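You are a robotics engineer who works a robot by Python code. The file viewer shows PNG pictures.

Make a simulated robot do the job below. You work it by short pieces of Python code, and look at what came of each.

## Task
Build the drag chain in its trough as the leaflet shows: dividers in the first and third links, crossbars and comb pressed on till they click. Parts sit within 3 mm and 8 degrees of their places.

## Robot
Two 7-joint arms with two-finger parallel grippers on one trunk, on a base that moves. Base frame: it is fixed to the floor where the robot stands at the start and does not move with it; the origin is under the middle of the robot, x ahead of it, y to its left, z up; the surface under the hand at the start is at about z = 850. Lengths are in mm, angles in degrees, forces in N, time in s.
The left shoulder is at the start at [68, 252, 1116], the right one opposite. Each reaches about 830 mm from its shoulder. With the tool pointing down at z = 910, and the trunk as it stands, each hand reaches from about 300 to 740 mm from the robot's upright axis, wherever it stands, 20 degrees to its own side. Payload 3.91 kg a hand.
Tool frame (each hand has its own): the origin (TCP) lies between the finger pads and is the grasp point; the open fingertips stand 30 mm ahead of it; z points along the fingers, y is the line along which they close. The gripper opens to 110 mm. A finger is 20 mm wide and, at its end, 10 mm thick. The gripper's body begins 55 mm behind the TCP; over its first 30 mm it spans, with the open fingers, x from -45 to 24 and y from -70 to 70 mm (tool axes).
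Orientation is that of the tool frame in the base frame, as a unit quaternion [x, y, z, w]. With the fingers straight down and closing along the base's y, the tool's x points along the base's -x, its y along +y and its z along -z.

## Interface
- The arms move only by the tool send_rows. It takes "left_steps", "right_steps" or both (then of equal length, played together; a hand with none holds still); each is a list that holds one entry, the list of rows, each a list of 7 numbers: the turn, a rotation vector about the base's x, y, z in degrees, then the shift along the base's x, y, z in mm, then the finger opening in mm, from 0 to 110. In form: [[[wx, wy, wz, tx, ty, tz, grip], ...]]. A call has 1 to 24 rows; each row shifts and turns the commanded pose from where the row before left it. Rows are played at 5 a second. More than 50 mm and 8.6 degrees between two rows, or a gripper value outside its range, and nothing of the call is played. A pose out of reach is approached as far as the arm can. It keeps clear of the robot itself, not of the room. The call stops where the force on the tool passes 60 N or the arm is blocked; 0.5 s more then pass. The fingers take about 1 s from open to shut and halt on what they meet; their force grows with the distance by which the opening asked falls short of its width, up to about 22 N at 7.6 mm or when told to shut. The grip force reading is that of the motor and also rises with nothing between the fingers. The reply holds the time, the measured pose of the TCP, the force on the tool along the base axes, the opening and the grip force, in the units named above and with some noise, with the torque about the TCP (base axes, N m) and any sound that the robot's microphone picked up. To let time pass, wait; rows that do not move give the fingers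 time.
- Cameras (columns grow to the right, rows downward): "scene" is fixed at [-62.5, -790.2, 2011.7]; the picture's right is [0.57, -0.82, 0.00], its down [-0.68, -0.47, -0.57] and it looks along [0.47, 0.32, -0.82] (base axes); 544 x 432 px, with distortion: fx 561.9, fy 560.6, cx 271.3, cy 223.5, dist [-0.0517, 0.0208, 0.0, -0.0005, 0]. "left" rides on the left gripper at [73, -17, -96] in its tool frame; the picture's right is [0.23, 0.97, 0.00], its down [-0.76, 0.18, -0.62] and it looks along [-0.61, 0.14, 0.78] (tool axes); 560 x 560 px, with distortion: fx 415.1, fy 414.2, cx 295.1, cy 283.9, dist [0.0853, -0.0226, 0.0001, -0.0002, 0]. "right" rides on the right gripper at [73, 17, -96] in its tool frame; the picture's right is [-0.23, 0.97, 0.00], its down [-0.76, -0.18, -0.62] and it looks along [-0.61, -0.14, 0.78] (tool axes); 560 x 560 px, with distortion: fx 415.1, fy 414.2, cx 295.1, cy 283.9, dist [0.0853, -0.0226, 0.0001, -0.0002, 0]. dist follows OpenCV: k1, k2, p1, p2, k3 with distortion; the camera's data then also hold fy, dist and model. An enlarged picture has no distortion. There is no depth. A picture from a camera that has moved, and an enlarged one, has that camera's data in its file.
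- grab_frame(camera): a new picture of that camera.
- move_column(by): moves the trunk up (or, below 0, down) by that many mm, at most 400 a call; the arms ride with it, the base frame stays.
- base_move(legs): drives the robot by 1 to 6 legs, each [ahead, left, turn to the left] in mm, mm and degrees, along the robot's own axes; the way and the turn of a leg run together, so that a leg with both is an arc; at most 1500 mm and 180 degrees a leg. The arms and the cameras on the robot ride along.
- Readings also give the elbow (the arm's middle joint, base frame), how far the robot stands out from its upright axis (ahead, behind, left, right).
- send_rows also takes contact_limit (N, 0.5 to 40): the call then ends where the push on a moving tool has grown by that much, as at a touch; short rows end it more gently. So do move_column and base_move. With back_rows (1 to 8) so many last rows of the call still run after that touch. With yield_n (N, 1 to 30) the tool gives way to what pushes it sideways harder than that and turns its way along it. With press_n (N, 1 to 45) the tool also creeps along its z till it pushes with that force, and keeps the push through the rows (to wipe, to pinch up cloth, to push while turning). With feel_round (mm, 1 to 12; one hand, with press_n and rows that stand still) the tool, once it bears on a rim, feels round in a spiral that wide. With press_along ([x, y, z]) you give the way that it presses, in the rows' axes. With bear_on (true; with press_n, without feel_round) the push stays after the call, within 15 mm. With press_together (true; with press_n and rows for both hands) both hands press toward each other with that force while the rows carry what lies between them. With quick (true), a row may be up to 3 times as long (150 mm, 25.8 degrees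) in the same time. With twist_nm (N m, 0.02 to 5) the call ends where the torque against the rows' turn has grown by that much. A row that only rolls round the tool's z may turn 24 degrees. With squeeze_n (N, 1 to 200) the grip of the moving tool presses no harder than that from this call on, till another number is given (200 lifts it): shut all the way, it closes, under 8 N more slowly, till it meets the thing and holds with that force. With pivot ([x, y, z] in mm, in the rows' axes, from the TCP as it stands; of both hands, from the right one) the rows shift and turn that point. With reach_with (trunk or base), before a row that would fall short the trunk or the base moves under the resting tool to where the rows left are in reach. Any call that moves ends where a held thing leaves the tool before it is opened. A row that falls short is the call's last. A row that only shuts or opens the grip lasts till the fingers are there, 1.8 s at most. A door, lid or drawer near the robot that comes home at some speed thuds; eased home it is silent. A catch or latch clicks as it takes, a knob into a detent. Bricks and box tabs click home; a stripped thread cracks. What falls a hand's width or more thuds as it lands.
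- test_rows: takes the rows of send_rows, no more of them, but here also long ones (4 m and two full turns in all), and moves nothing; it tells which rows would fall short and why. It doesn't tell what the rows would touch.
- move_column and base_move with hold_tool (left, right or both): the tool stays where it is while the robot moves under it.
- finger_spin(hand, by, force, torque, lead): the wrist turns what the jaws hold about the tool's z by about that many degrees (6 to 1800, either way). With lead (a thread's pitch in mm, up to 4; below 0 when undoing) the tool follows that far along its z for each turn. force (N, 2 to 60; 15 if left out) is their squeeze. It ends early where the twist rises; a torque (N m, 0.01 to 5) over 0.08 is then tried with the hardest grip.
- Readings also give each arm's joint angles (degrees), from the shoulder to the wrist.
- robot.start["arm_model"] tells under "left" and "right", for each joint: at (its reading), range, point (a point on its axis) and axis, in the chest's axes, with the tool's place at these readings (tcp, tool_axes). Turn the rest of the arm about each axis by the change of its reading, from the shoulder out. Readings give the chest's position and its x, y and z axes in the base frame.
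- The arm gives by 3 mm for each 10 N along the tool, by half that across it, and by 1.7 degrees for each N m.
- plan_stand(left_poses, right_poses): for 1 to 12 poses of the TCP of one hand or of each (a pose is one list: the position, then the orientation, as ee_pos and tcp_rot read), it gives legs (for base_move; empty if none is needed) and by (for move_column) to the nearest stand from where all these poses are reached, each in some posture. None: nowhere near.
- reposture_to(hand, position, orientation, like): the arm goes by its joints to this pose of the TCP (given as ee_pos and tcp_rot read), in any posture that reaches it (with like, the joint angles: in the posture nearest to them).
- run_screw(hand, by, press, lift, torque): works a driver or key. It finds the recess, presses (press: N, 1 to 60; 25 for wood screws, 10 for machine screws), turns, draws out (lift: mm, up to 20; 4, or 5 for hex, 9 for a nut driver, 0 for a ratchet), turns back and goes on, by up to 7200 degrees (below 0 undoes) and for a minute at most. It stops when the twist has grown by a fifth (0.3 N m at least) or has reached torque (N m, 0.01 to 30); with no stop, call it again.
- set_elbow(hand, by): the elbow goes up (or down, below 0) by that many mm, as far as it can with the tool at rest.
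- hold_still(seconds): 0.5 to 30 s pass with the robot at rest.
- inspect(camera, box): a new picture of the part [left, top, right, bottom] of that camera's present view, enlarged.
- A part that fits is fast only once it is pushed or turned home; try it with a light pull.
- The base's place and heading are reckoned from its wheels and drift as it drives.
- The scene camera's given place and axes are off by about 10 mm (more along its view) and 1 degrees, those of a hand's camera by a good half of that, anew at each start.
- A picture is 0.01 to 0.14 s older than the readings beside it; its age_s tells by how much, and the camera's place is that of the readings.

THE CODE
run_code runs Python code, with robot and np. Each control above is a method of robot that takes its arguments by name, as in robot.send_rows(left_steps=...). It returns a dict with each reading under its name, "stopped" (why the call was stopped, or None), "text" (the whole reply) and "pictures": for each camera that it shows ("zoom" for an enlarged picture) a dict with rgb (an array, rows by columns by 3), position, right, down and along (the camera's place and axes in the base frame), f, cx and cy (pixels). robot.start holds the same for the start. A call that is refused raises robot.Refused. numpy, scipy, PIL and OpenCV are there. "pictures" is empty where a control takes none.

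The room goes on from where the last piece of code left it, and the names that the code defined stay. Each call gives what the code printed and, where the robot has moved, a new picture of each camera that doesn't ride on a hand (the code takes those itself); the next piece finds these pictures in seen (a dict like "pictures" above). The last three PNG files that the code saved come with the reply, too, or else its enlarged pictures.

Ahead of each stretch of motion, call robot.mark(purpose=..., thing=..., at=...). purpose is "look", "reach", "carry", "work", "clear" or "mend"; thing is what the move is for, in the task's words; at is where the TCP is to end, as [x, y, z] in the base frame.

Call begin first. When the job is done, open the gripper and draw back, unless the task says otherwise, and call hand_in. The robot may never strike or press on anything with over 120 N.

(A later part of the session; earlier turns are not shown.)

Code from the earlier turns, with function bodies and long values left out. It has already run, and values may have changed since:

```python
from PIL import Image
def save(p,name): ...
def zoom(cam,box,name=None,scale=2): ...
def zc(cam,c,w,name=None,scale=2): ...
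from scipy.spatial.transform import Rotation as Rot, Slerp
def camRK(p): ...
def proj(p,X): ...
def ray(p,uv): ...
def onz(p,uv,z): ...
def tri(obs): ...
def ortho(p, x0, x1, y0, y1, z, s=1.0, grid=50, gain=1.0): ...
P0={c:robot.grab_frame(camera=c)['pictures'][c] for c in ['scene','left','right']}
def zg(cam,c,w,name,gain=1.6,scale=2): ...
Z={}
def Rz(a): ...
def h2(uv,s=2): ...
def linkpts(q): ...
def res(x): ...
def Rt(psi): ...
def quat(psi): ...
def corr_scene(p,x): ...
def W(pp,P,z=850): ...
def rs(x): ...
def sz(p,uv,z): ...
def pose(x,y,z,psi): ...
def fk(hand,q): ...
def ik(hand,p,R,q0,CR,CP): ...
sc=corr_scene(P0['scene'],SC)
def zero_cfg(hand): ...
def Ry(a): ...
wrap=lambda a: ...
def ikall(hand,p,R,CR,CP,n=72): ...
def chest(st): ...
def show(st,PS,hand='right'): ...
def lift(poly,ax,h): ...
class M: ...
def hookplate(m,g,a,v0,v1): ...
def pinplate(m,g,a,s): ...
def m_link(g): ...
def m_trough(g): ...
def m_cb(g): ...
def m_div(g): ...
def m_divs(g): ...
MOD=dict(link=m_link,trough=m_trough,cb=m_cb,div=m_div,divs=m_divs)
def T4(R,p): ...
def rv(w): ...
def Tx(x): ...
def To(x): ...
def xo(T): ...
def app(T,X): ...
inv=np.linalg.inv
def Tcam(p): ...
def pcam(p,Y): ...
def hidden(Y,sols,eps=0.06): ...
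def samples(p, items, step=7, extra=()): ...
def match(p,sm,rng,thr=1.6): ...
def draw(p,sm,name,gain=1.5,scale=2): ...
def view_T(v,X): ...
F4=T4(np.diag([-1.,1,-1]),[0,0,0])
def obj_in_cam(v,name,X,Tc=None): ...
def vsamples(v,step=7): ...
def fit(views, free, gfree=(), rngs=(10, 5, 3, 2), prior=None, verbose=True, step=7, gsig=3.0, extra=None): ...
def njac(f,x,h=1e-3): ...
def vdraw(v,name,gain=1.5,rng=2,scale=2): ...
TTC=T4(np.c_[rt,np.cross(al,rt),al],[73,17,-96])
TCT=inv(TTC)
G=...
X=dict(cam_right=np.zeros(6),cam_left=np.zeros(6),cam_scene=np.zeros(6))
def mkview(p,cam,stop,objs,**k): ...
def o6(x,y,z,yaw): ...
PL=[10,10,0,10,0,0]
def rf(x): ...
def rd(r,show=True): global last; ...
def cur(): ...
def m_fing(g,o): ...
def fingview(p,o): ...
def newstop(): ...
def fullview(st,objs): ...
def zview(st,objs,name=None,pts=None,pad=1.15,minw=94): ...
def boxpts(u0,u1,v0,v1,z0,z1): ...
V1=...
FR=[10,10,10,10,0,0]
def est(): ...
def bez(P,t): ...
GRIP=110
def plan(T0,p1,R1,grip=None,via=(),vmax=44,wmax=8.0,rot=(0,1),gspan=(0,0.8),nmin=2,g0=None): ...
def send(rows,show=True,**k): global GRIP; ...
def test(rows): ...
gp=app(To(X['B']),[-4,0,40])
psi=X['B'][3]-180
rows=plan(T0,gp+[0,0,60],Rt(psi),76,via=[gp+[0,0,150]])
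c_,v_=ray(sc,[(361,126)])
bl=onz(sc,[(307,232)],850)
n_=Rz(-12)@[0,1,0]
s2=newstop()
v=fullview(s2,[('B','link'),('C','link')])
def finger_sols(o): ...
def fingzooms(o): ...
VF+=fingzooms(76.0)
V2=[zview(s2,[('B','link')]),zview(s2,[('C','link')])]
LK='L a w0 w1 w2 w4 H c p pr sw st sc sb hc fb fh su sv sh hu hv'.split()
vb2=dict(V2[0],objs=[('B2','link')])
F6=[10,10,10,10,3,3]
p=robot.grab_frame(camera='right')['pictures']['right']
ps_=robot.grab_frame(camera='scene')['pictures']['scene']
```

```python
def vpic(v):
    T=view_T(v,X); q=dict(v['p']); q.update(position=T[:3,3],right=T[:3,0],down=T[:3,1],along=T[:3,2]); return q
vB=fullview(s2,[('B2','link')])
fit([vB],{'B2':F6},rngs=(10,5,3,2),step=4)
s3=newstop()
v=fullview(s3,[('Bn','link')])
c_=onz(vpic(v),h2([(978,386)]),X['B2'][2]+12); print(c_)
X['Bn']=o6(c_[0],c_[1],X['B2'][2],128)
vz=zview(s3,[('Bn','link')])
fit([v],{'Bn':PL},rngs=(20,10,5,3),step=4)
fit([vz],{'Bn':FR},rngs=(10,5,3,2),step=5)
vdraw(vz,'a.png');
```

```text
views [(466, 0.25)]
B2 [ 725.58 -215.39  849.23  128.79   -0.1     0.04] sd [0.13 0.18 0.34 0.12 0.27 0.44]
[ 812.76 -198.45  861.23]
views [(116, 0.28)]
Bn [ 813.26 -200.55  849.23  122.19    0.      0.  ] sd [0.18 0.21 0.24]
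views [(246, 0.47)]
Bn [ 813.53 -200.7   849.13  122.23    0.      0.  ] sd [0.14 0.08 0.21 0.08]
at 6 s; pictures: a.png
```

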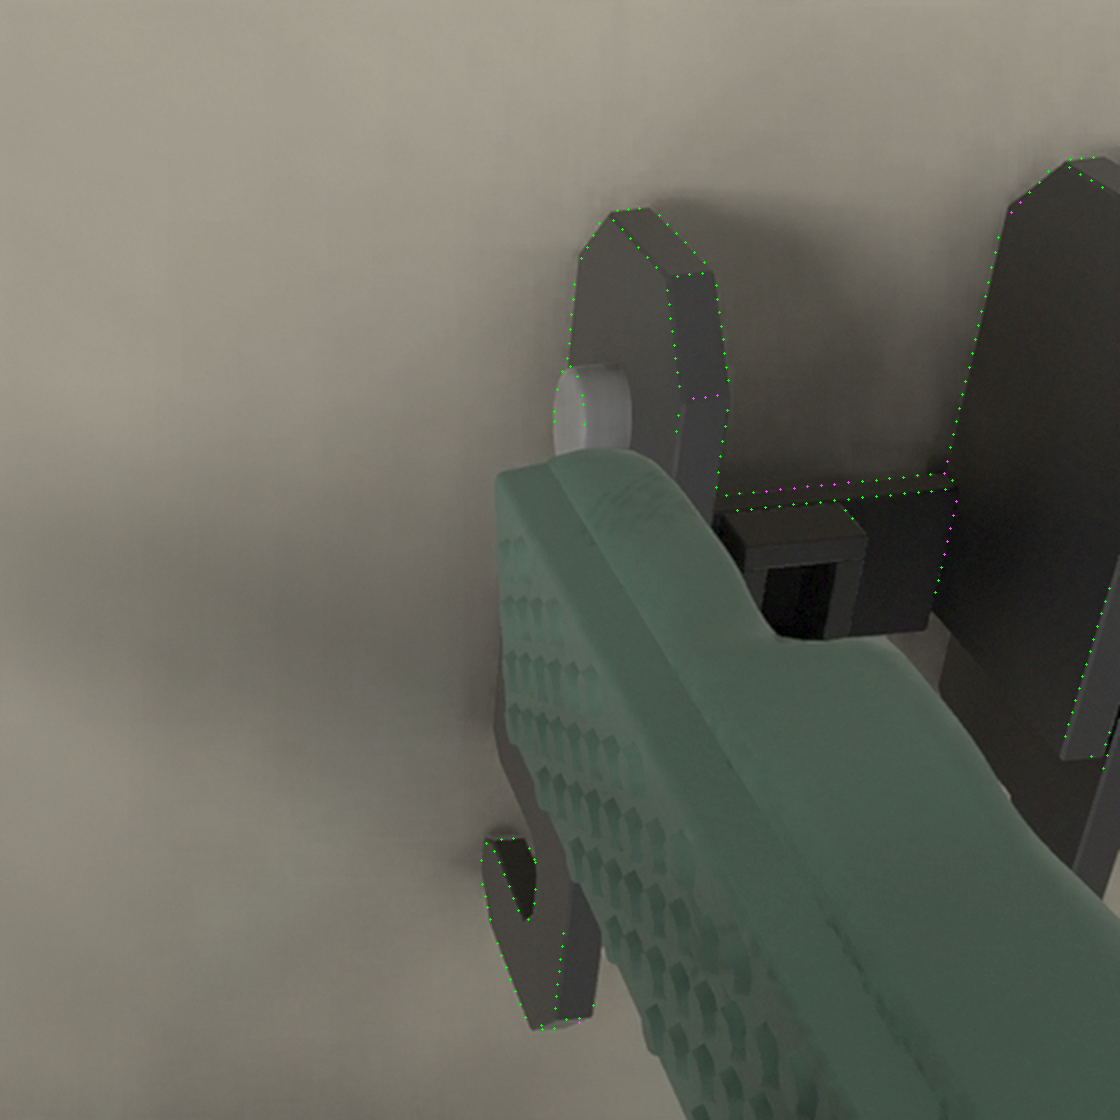

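```python
VBn=[vz]
def estT():
    A=est(); B=cur(); return T4(Rot.from_matrix([A[:3,:3],B[:3,:3]]).mean().as_matrix(),(A[:3,3]+B[:3,3])/2)
gp=app(To(X['Bn']),[-4,0,40]); gp[2]=890; psi=X['Bn'][3]-180
T0=estT(); rows=plan(T0,gp+[0,0,38],Rt(psi),76,via=[gp+[0,0,60]],vmax=35)
r=test(rows+[[0,0,0,0,0,-38,76]])
if 'every row' in r['text']:
    robot.mark(purpose="reach",thing="first link",at=gp.tolist())
    send(rows); print('goal',gp+[0,0,38],psi,'est',xo(est()@F4))
```

```text
6 every row is in reach
t 7.3 stop None pos [815.1, -202.1, 928.5] ypr [-57.8   -0.38   0.45] F [-0.4, -0.2, 0.4] M [-0.03, -0.02, -0.01] open 76.0 0.0 q [-37 136  30  52 132 -72  85] {"right joints allow a turn about the tool's z of": [90.0, -260.0]}
goal [ 815.66 -204.08  928.  ] -57.7733983725965 est [ 816.34 -202.53  928.13  -57.88   -0.3     0.28]
at 7 s; pictures: scene
```

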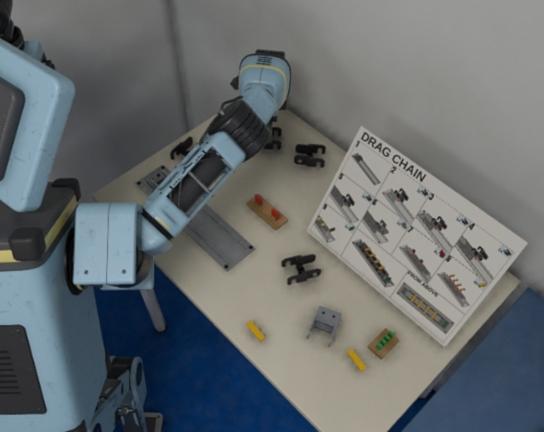

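```python
s4=newstop(); X['B4']=X['Bn'].copy()
v4=zview(s4,[('B4','link')])
fit([v4],{'B4':F6},rngs=(15,8,4,2))
def inhand(v,n): return xo(inv(F4)@TTC@Tx(X['cam_right'])@obj_in_cam(v,n,X))
print('in hand frame',inhand(v4,'B4'),xo(est()@F4))
vdraw(v4,'a.png');
```

```text
views [(559, 0.2)]
B4 [ 814.2  -198.87  848.14  122.22   -0.06    0.24] sd [0.06 0.08 0.13 0.05 0.11 0.22]
in hand frame [  -3.84    0.55  -80.01 -179.89   -0.35    0.52] [ 816.34 -202.53  928.13  -57.88   -0.3     0.28]
at 7 s; pictures: a.png
```

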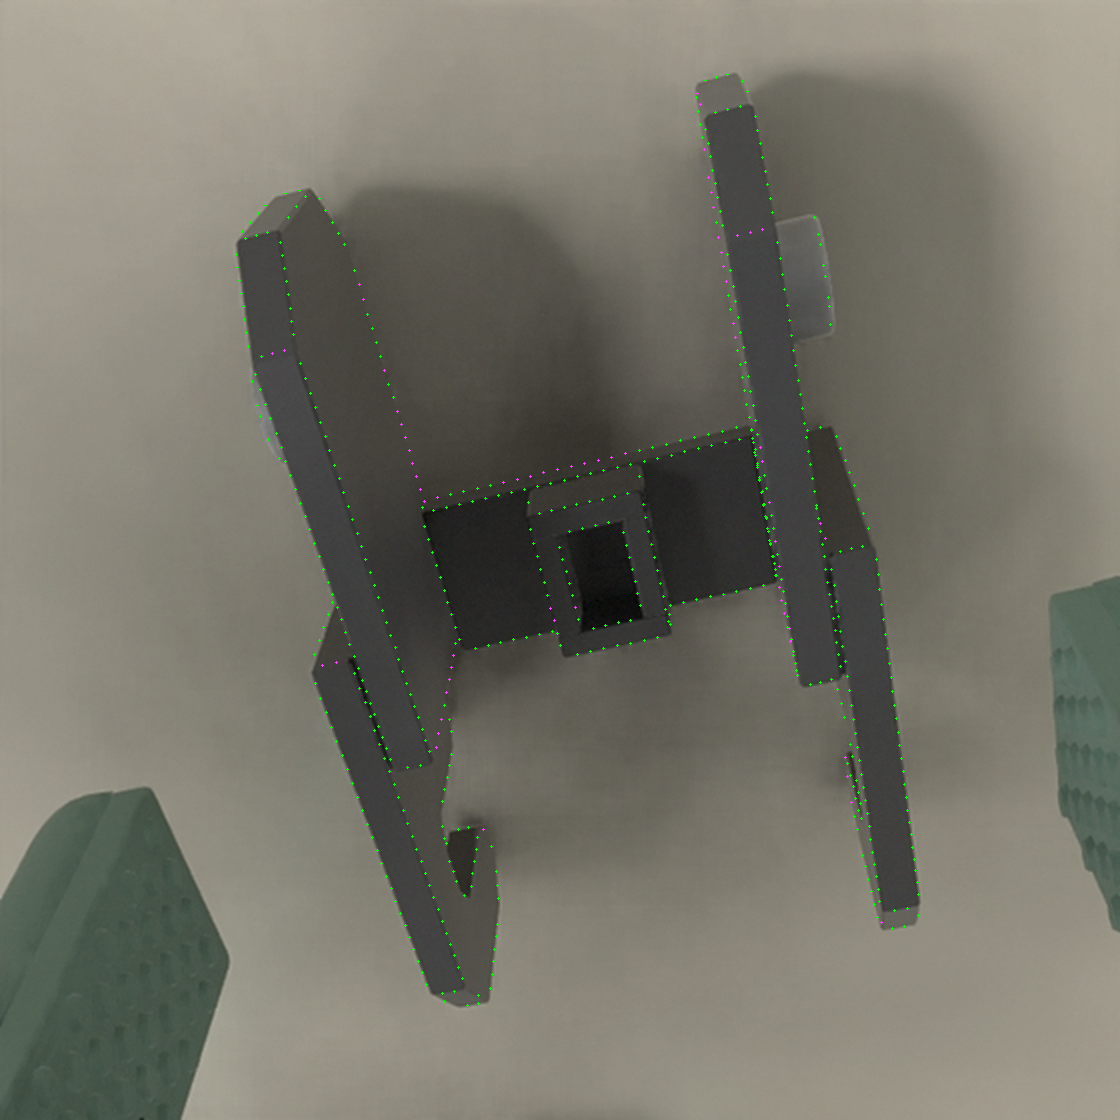

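```python
gp=app(To(np.r_[X['B4'][:4],0,0]),[-4,0,41]); psi=X['B4'][3]-180
T0=est(); rows=plan(T0,gp,Rt(psi),64,vmax=16,gspan=(0.3,1))
robot.mark(purpose="reach",thing="first link",at=gp.tolist())
send(rows+[[0,0,0,0,0,0,40]]); print(xo(est()@F4))
s5=newstop(); X['h_1']=np.array([-4,0,-41,180,0,0.])
v5=zview(s5,[('h_1','link')],pad=1.05)
fit([v5],{'h_1':F6},rngs=(15,8,4,2))
vdraw(v5,'a.png');
```

```text
t 8.9 stop None pos [817.3, -202.7, 888.9] ypr [-57.8    0.04   0.16] F [-0.8, 0.2, 0.2] M [-0.03, -0.03, -0.01] open 52.8 22.5 q [-42 136  31  51 132 -68  85] {"right joints allow a turn about the tool's z of": [90.0, -260.0]}
[ 817.29 -203.8   889.77  -57.87    0.05    0.01]
views [(612, 0.26)]
h_1 [ -6.24  -0.19 -39.66 180.12   0.09   0.23] sd [0.07 0.05 0.09 0.04 0.1  0.15]
at 9 s; pictures: scene, a.png
```

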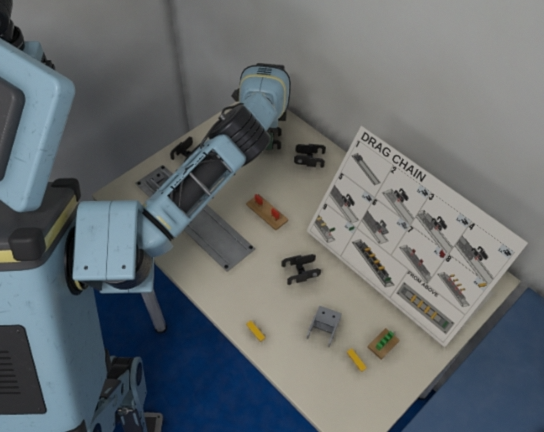

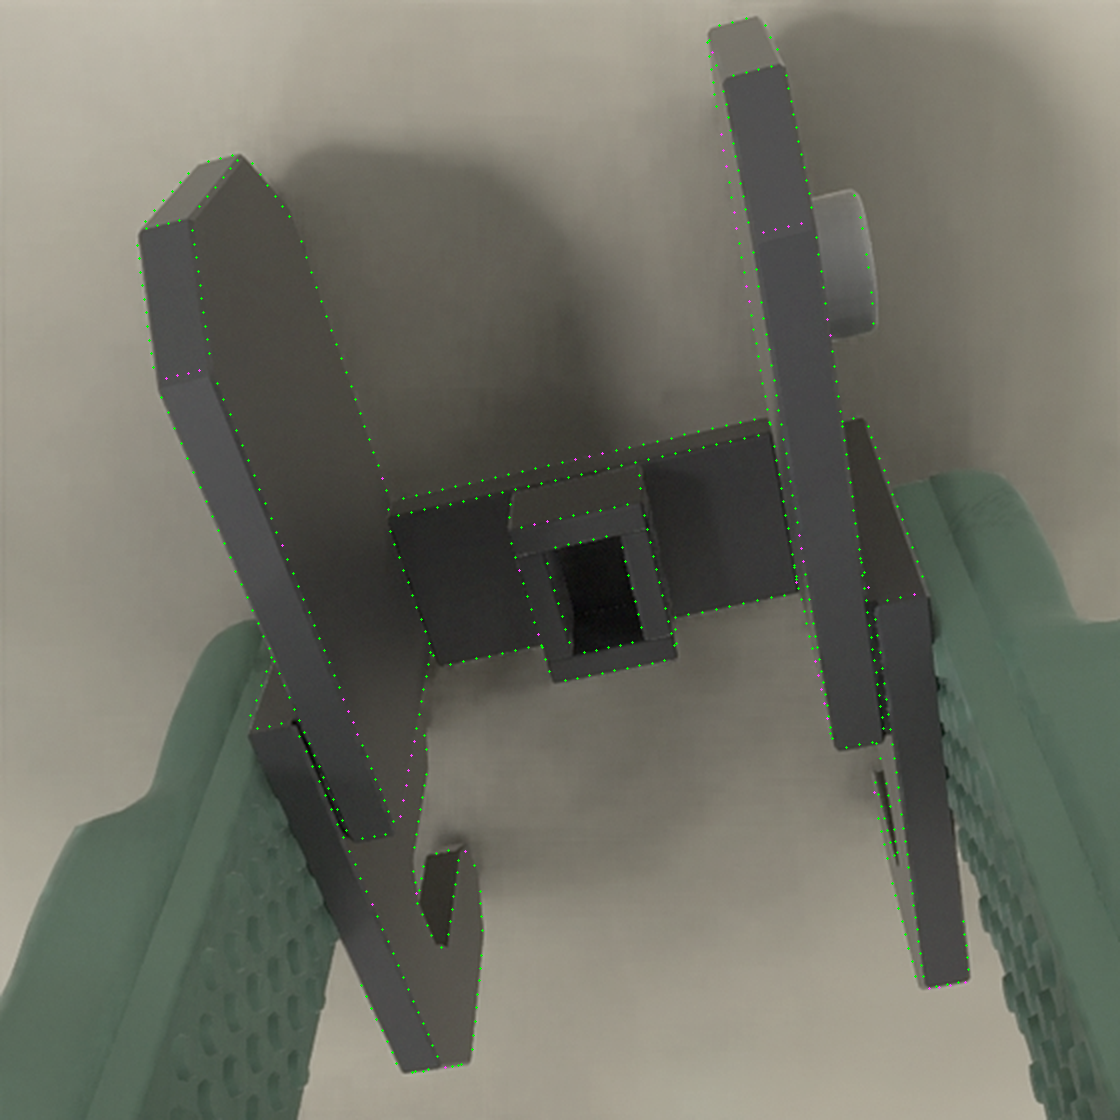

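```python
G.update(tu1=317,ru1=307)
X['base0']=np.zeros(6)
vR=mkview(Z['Rtr'],'right','_',[('T','trough')],base='base0'); vL=mkview(Z['Lbr'],'left','_',[('TL','trough')]); X['TL']=o6(537,-56.4,853,-102.3)
fit([V1[0],V1[3]],{'T':FR},rngs=(15,10,6,4))
TG='tu0 tu1 tw tt ru0 ru1 rv0 rv1 rh ba so sy sr sz bsu bsv bh'.split()
fit([vL],{'TL':F6},rngs=(15,10,6,4))
fit([V1[0],V1[3],vL],{'T':FR,'TL':F6},TG,rngs=(8,6,4,3,2))
def slot(i,z=0): return To(X['T'])@T4(np.eye(3),[50*i,0,z])
def tool_for(Tobj,h): return Tobj@inv(To(X[h]))@inv(F4)
Tg=tool_for(slot(1,44),'h_1'); print(xo(Tg@F4))
T0=estT(); rows=plan(T0,Tg[:3,3],Tg[:3,:3],via=[T0[:3,3]+[0,0,110],Tg[:3,3]+[0,0,60]],rot=(0.08,0.93))
r=test(rows+[[0,0,0,0,0,-44,40]])
vdraw(V1[0],'a.png');vdraw(vL,'b.png');
```

```text
views [(683, 0.69), (227, 0.23)]
T [ 531.15  -56.9   857.87 -101.99    0.      0.  ] sd [0.14 0.18 0.36 0.02]
views [(730, 0.94)]
TL [ 537.59  -56.5   851.5  -102.04    0.1     0.56] sd [0.16 0.06 0.39 0.09 0.14 0.25]
views [(709, 0.21), (242, 0.18), (755, 0.15)]
T [ 533.31  -55.32  852.31 -102.      0.      0.  ] sd [0.28 0.28 0.7  0.02]
TL [ 539.14  -57.43  847.29 -102.24   -0.2    -0.25] sd [0.29 0.15 0.75 0.08 0.12 0.26]
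{'tu0': (-50.22, 0.22), 'tu1': (316.8, 0.61), 'tw': (46.13, 0.09), 'tt': (0.11, 0.25), 'ru0': (-35.15, 0.36), 'ru1': (306.89, 0.66), 'rv0': (28.12, 0.06), 'rv1': (30.71, 0.07), 'rh': (4.5, 0.12), 'ba': (-5.9, 0.23), 'so': (9.9, 0.12), 'sy': (39.25, 0.11), 'sr': (4.72, 0.06), 'sz': (2.62, 0.28), 'bsu': (-21.16, 0.19), 'bsv': (11.07, 0.09), 'bh': (8.08, 0.27)}
[524.14 -97.94 935.95  77.88   0.09   0.23]
21 every row is in reach
at 9 s; pictures: scene, a.png, b.png
```

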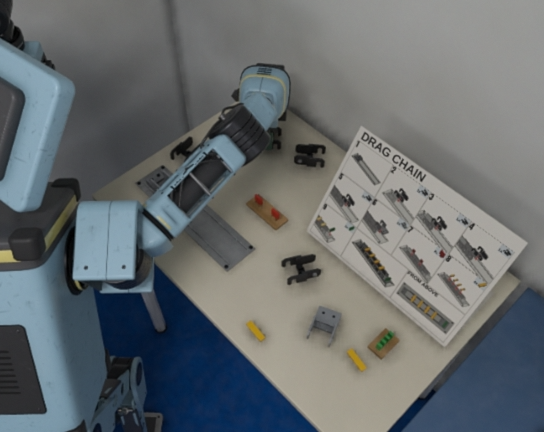

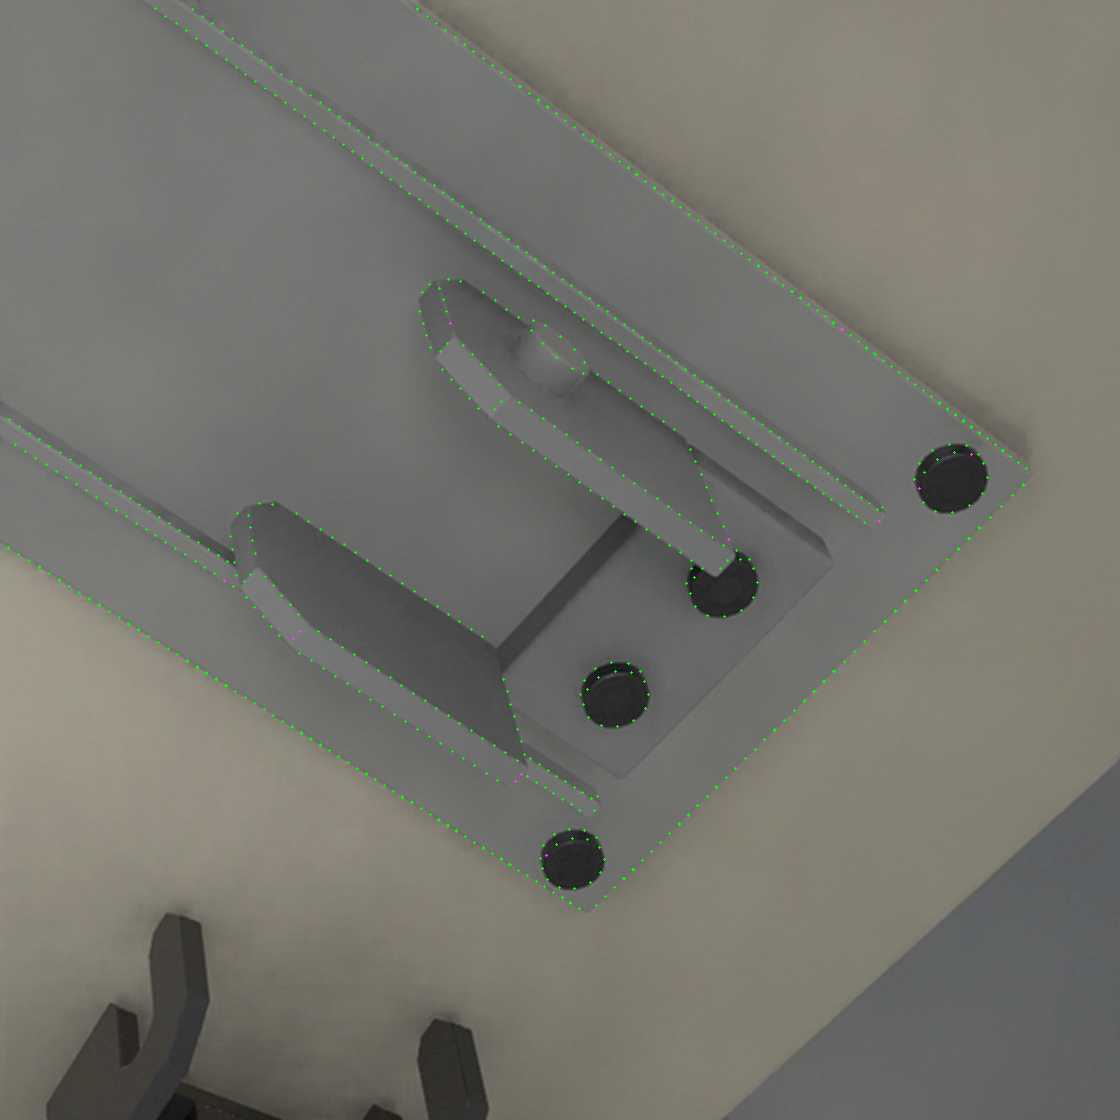

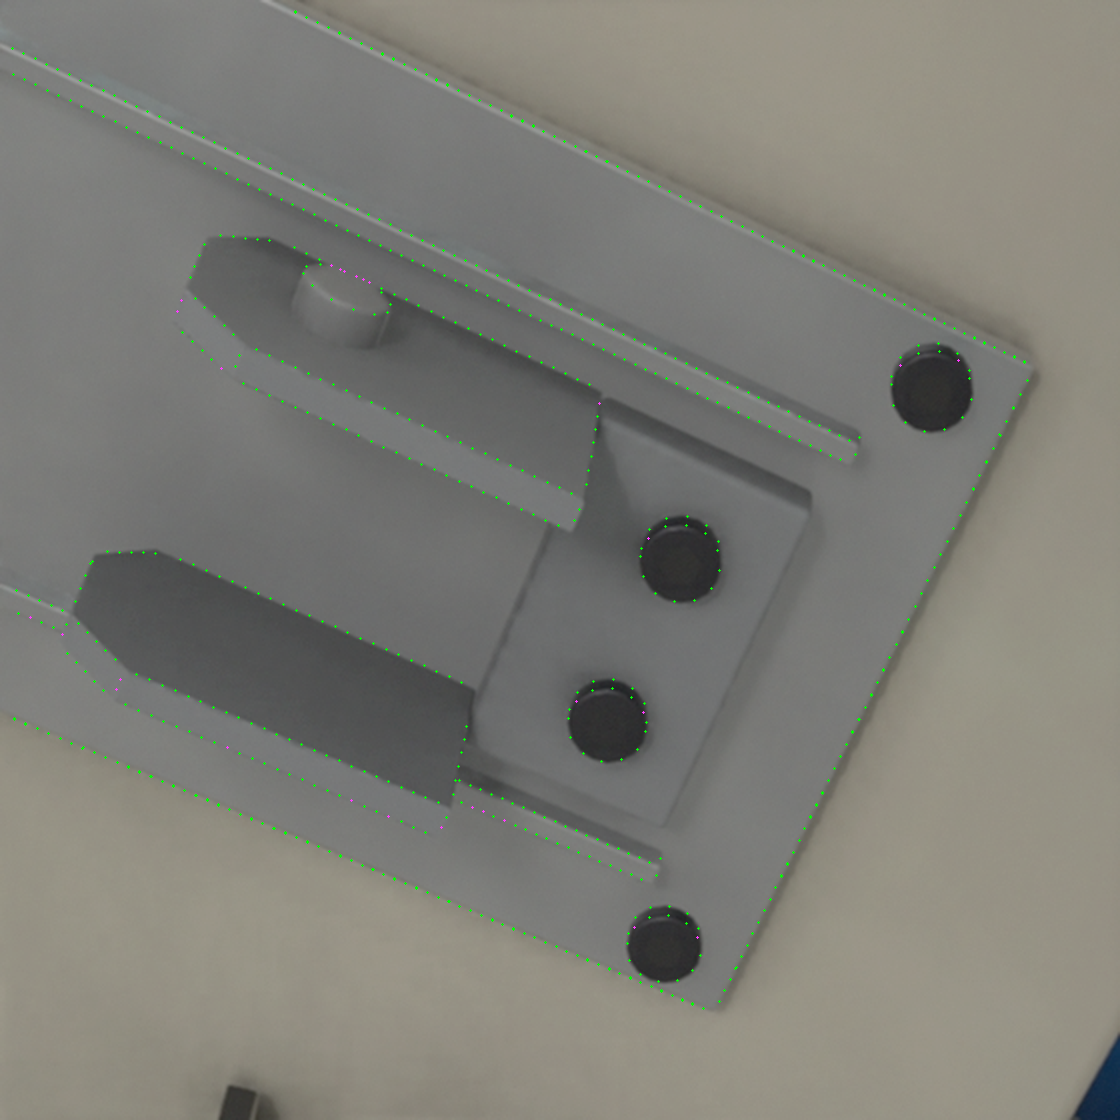

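```python
Tg=tool_for(slot(1,46),'h_1')
T0=estT(); rows=plan(T0,Tg[:3,3],Tg[:3,:3],via=[T0[:3,3]+[0,0,110],Tg[:3,3]+[0,0,60]],rot=(0.08,0.93))
robot.mark(purpose="carry",thing="first link",at=tool_for(slot(1),'h_1')[:3,3].tolist())
send(rows); print(xo(Tg@F4),xo(est()@F4))
```

```text
t 13.4 stop None pos [522.8, -97.9, 937.5] ypr [78.14  0.52 -0.27] F [0.4, 0.4, -0.6] M [0.04, -0.03, 0.0] open 52.8 22.6 q [-18 128  39 124 105 -64  15] {"right joints allow a turn about the tool's z of": [160.0, -190.0]}
[524.14 -97.94 937.95  77.88   0.09   0.23] [521.94 -97.95 939.41  77.98   0.52  -0.43]
at 13 s; pictures: scene
```

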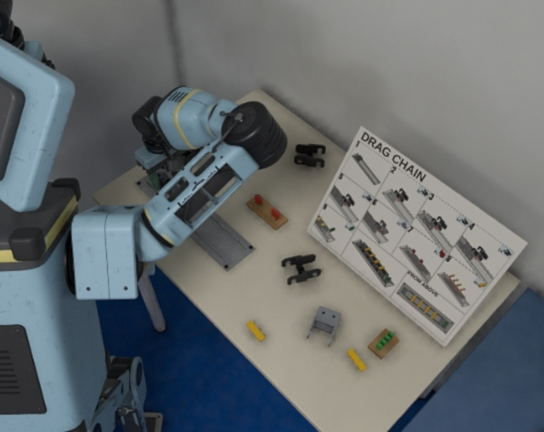

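```python
print(xo(est()@F4))
s6=newstop(); X['T6']=X['T'].copy()
ob=[('h_1','link'),('T6','trough')]
v6=[fullview(s6,ob),zview(s6,ob,'h_1',pad=1.05),zview(s6,ob,'T6',pts=boxpts(-30,45,-32,32,0,34),pad=1.0)]
fit(v6,{'h_1':F6,'T6':F6},rngs=(10,6,4,2))
def rel(v,a,b,off=np.eye(4)): return xo(inv(obj_in_cam(v,b,X)@off)@obj_in_cam(v,a,X))
print('link in bracket frame',rel(v6[0],'h_1','T6'))
vdraw(v6[0],'a.png',1.2);vdraw(v6[2],'b.png',1.2);
```

```text
[521.94 -97.95 939.41  77.98   0.52  -0.43]
views [(1069, 0.36), (1766, 0.3), (1387, 0.33)]
h_1 [ -6.26  -0.21 -39.62 180.12   0.11   0.04] sd [0.04 0.02 0.05 0.02 0.04 0.11]
T6 [ 532.02  -55.29  853.33 -101.77   -0.61   -0.26] sd [0.06 0.17 0.13 0.03 0.09 0.12]
link in bracket frame [49.98 -1.83 46.17 -0.12  0.21  0.73]
at 13 s; pictures: a.png, b.png
```

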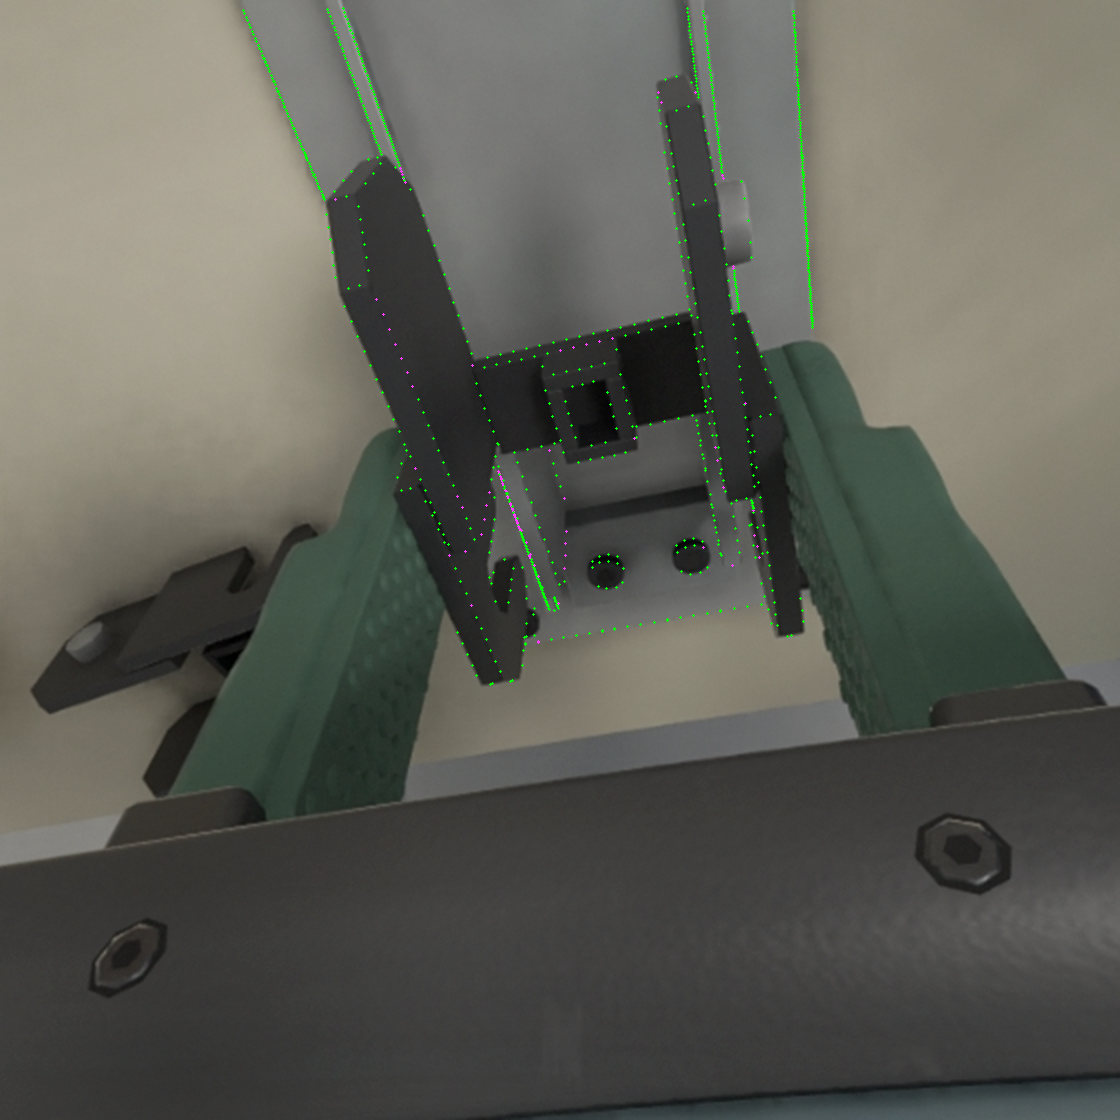

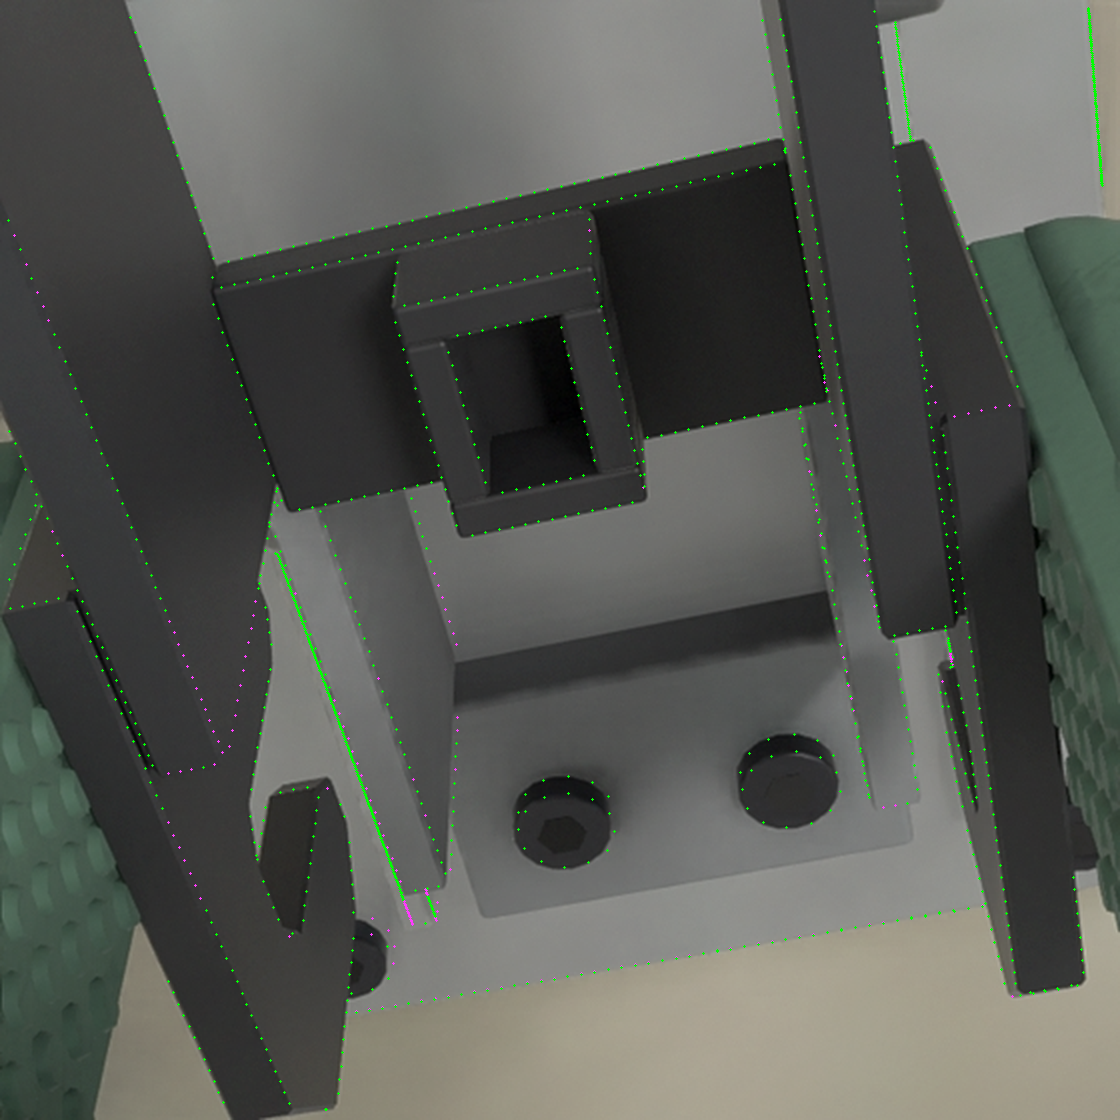

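```python
def m_trough(g):
    m=M(); u0,u1,w=g['tu0'],g['tu1'],g['tw']
    def longe(a,b,v,z,n=14):
        u=np.linspace(a,b,n+1); P=np.c_[u,np.full(n+1,v),np.full(n+1,z)]; m.seg.append(np.stack([P[:-1],P[1:]],1))
    m.box(u0,u1,-w,w,-4,0,edges=False)
    m.seg.append(np.array([[(u0,-w,0),(u0,w,0)],[(u1,-w,0),(u1,w,0)],[(g['bu1'],-g['w0'],0),(g['bu1'],g['w0'],0)],[(g['bu0'],-g['w1'],g['bh']),(g['bu0'],g['w1'],g['bh'])]]))
    for s in (-1,1):
        longe(u0,u1,s*w,0)
        m.box(g['ru0'],g['ru1'],s*g['rv0'],s*g['rv1'],0,g['rh'],edges=False)
        pinplate(m,g,g['ba'],s)
        for u in (u0+g['so'],u1-g['so']): m.cyl((u,s*g['sy']),g['sr'],2,0,g['sz'])
        m.cyl((g['bsu'],s*g['bsv']),g['sr'],2,g['bh'],g['bh']+g['sz'])
    m.box(g['bu0'],g['bu1'],-g['w1'],g['w1'],0,g['bh'],edges=False)
    return m.done()
MOD['trough']=m_trough; G.update(bu1=-6,bu0=-34)
F4t=[10,10,10,10,.15,.15]
def level(n): x=X[n].copy(); x[4:]=0; return x
fit(v6+[V1[0],V1[3],vL],{'h_1':F6,'T6':F4t,'T':F4t,'TL':F6},'tu0 tu1 tw ba so sy sr sz bsu bsv bh bu0 bu1'.split(),rngs=(6,4,3,2),prior={'T6':level('T6'),'T':level('T')})
print('link in bracket frame',rel(v6[0],'h_1','T6'))
vdraw(v6[2],'b.png',1.2);
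```

```text
views [(478, 0.31), (865, 0.2), (1023, 0.22), (423, 0.25), (117, 0.16), (474, 0.28)]
h_1 [ -6.26  -0.21 -39.62 180.12   0.11   0.04] sd [0.04 0.02 0.05 0.02 0.04 0.11]
T6 [ 532.1   -56.41  854.49 -101.95    0.04   -0.09] sd [0.06 0.15 0.2  0.07 0.08 0.11]
T [ 533.38  -55.28  852.18 -102.03    0.11   -0.02] sd [0.29 0.29 0.67 0.06 0.1  0.12]
TL [ 539.16  -57.45  847.25 -102.23   -0.18   -0.29] sd [0.26 0.13 0.64 0.09 0.13 0.29]
{'tu0': (-50.23, 0.18), 'tu1': (316.7, 0.64), 'tw': (46.16, 0.08), 'ba': (-5.96, 0.18), 'so': (9.9, 0.11), 'sy': (39.28, 0.09), 'sr': (4.72, 0.04), 'sz': (2.68, 0.19), 'bsu': (-21.16, 0.16), 'bsv': (11.07, 0.06), 'bh': (8.07, 0.2), 'bu0': (-32.78, 0.21), 'bu1': (-6.67, 0.14)}
link in bracket frame [48.77 -1.47 45.18  0.05 -0.44  0.56]
at 13 s; pictures: b.png
```

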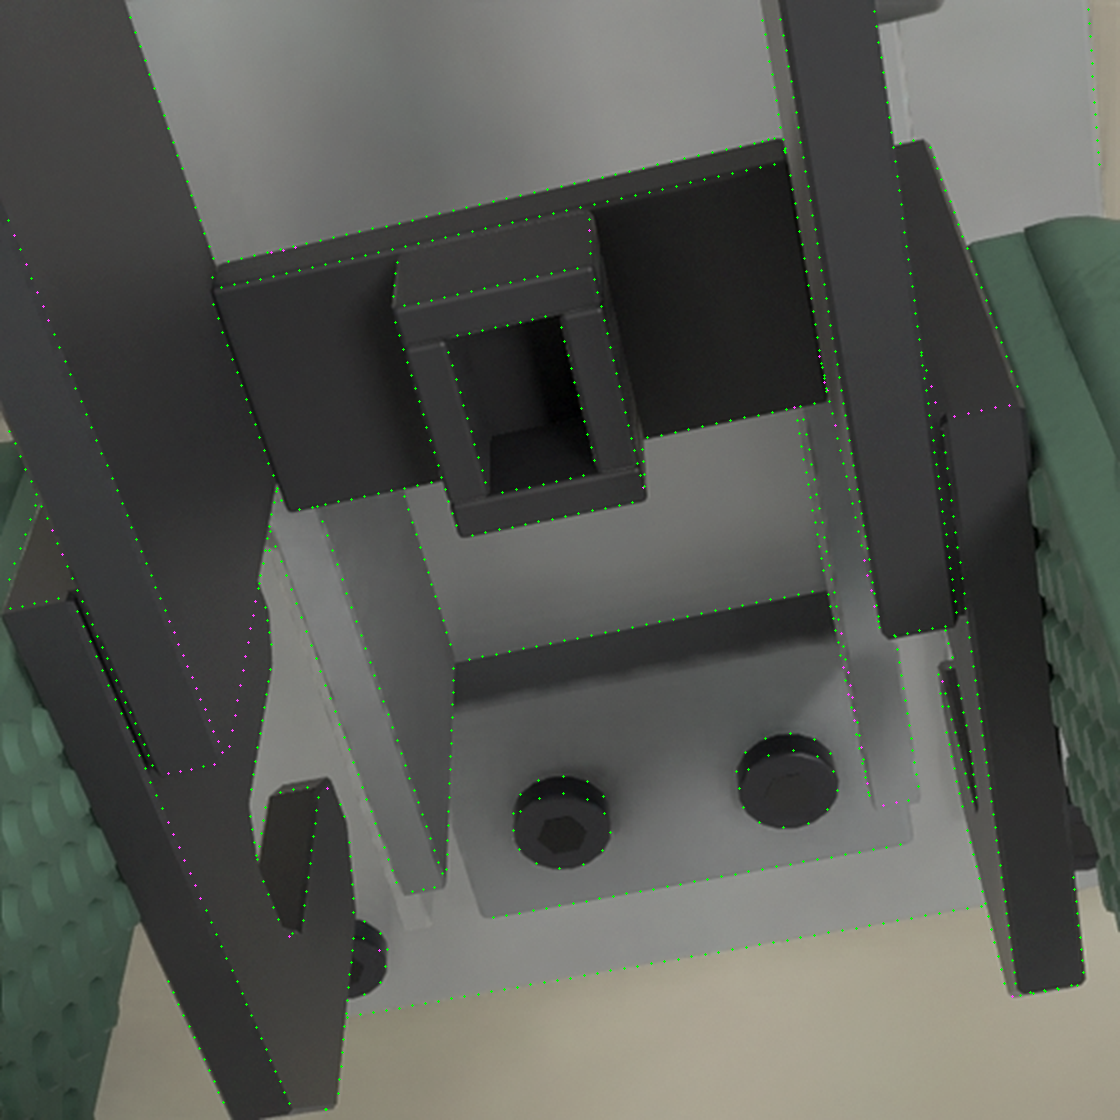

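```python
for k in LK+['w3']+TG+['bu0','bu1']: G[k]*=0.994
G.update(w0=18,w1=22,w2=22.5,w3=26.5,p=25,L=41,H=33.9,a=6)
fit(v6,{'h_1':F6,'T6':F4t},rngs=(4,3,2),prior={'T6':level('T6')})
print('link in bracket frame',rel(v6[0],'h_1','T6'))
def corr_rows(v,h,ref,goal,vmax=10,nmin=2,gain_rot=1.0,grip=None):
    # rows that bring held thing h to 'goal' (6-vector) in the frame of ref
    Tt=v['Tn']@TCT; Tg=To(X[ref])@To(np.array(goal,float))@inv(To(X[h]))@inv(F4)
    w=np.degrees(Rot.from_matrix(Tg[:3,:3]@Tt[:3,:3].T).as_rotvec())
    print('shift',Tg[:3,3]-Tt[:3,3],'turn',w)
    return plan(Tt,Tg[:3,3],w,grip,vmax=vmax,nmin=nmin)
rows=corr_rows(v6[0],'h_1','T6',[50.1,0,36.5,0,0,0]); print(np.array(rows))
send(rows)
def remeasure(h,hk,ref,rk,prev,pts,others=(),pic=True,hp=None,tilt=F4t,rngs=(10,6,4,2)):
    st=newstop(); n=ref+st; X[n]=X[prev].copy(); ob=[(h,hk),(n,rk)]+list(others)
    vs=[fullview(st,ob),zview(st,ob,h,pts=hp,pad=1.05),zview(st,ob,n,pts=pts,pad=1.0)]
    fit(vs[:1],{n:[3,3,3,.3,0,0]},rngs=(8,5),verbose=False,step=4)
    fit(vs,{h:F6,n:tilt},rngs=rngs,prior={n:level(n)})
    print('held in ref frame',rel(vs[0],h,n))
    if pic: vdraw(vs[2],'b.png',1.3)
    return vs,n
v7,n7=remeasure('h_1','link','T','trough','T6',boxpts(-30,45,-32,32,0,34))
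```

```text
views [(480, 0.3), (870, 0.23), (1021, 0.26)]
h_1 [ -6.58  -0.13 -38.95 180.13   0.15  -0.  ] sd [0.04 0.02 0.06 0.02 0.04 0.11]
T6 [ 531.88  -57.    855.46 -102.      0.05   -0.05] sd [0.06 0.12 0.16 0.07 0.08 0.1 ]
link in bracket frame [48.45 -1.4  44.91  0.1  -0.42  0.48]
shift [ 0.83 -1.54 -8.46] turn [-0.55 -0.31 -0.1 ]
[[-0.28 -0.15 -0.05  0.42 -0.77 -4.23 40.  ]
 [-0.28 -0.15 -0.05  0.42 -0.77 -4.23 40.  ]]
t 14.3 stop None pos [522.5, -99.7, 930.0] ypr [78.14 -0.21  0.47] F [-0.5, -0.3, -0.5] M [0.01, 0.01, 0.0] open 52.8 21.8 q [-18 129  38 124 104 -64  16] {"right joints allow a turn about the tool's z of": [160.0, -190.0]}
views [(500, 0.28), (899, 0.24), (1005, 0.27)]
h_1 [ -6.58  -0.13 -38.97 180.12   0.15  -0.01] sd [0.04 0.02 0.06 0.03 0.05 0.12]
Ts7 [ 532.04  -57.1   853.73 -102.13    0.15   -0.12] sd [0.06 0.12 0.14 0.06 0.07 0.11]
held in ref frame [50.57  0.05 36.79  0.18  0.28 -0.32]
at 14 s; pictures: scene, b.png
```

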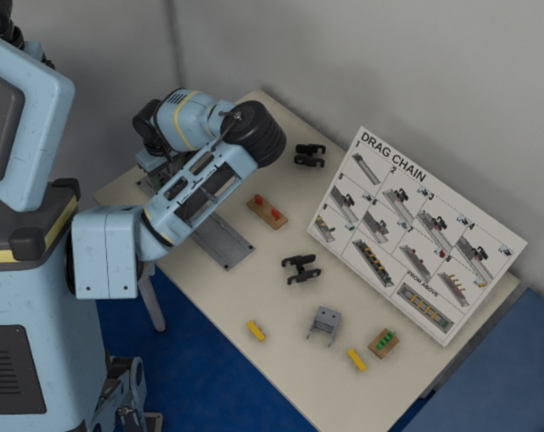

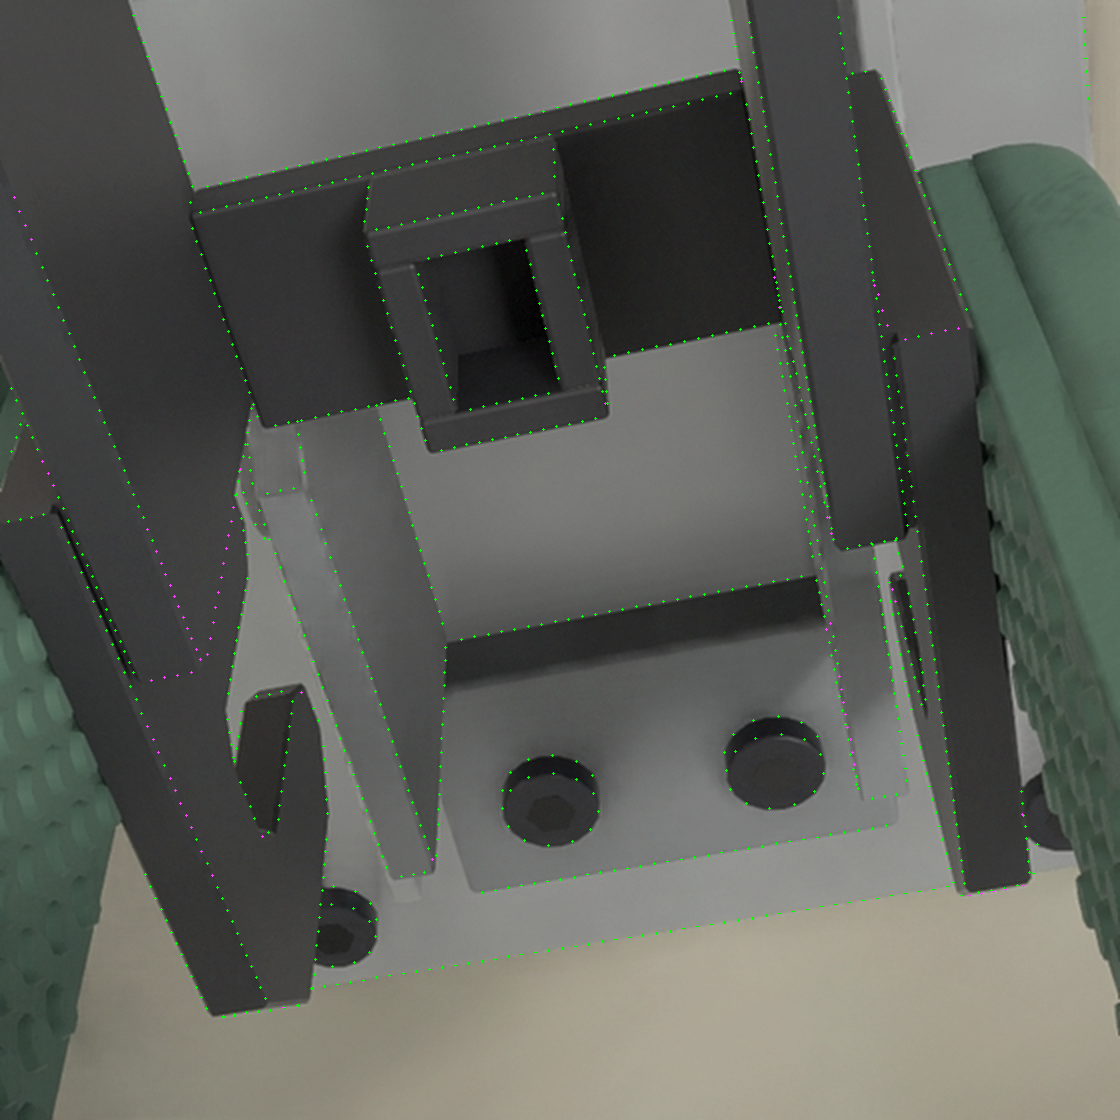

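```python
U=Rz(-102)@[1,0,0]; Vv=Rz(-102)@[0,1,0]
def lin(d,n,g=None): return [[0,0,0,*(np.array(d,float)/n).round(3).tolist(),GRIP if g is None else g] for i in range(n)]
robot.mark(purpose="carry",thing="first link",at=(cur()[:3,3]+[0,0,-37]).tolist())
r=send(lin(-0.3*U+[0,0,-6],3)+lin([0,0,-28],7)+lin([0,0,-3.5],2),contact_limit=6); print(r['text'][:200])
v8,n8=remeasure('h_1','link','T','trough',n7,boxpts(-30,45,-32,32,0,34))
```

```text
t 17.0 stop None pos [523.0, -99.8, 892.0] ypr [78.14 -0.12  0.39] F [-2.6, -1.6, 2.0] M [0.08, 0.09, -0.05] open 52.8 22.1 q [-23 130  36 123  99 -59  18] {"right joints allow a turn about the tool's z of": [160.0, -190.0]}
t: 17.0
left_ee_pos: [383.4, 109.3, 1206.2]
left_tcp_rot: [-0.308, 0.951, 0.0, 0.0]
left_wrist_force: [0.7, -0.5, -0.6]
left_ft_torque: [0.0, -0.03, -0.01]
left_opening: 110.1
left_grip_force: 0.0
lef
views [(512, 0.29), (813, 0.27), (699, 0.29)]
h_1 [ -6.56  -0.14 -39.06 180.11   0.17  -0.06] sd [0.04 0.03 0.06 0.04 0.07 0.14]
Ts8 [ 531.17  -56.75  854.28 -102.09    0.05    0.07] sd [0.05 0.1  0.1  0.05 0.07 0.1 ]
held in ref frame [49.94  0.61  0.24  0.2   0.2  -0.39]
at 17 s; pictures: scene, b.png
```

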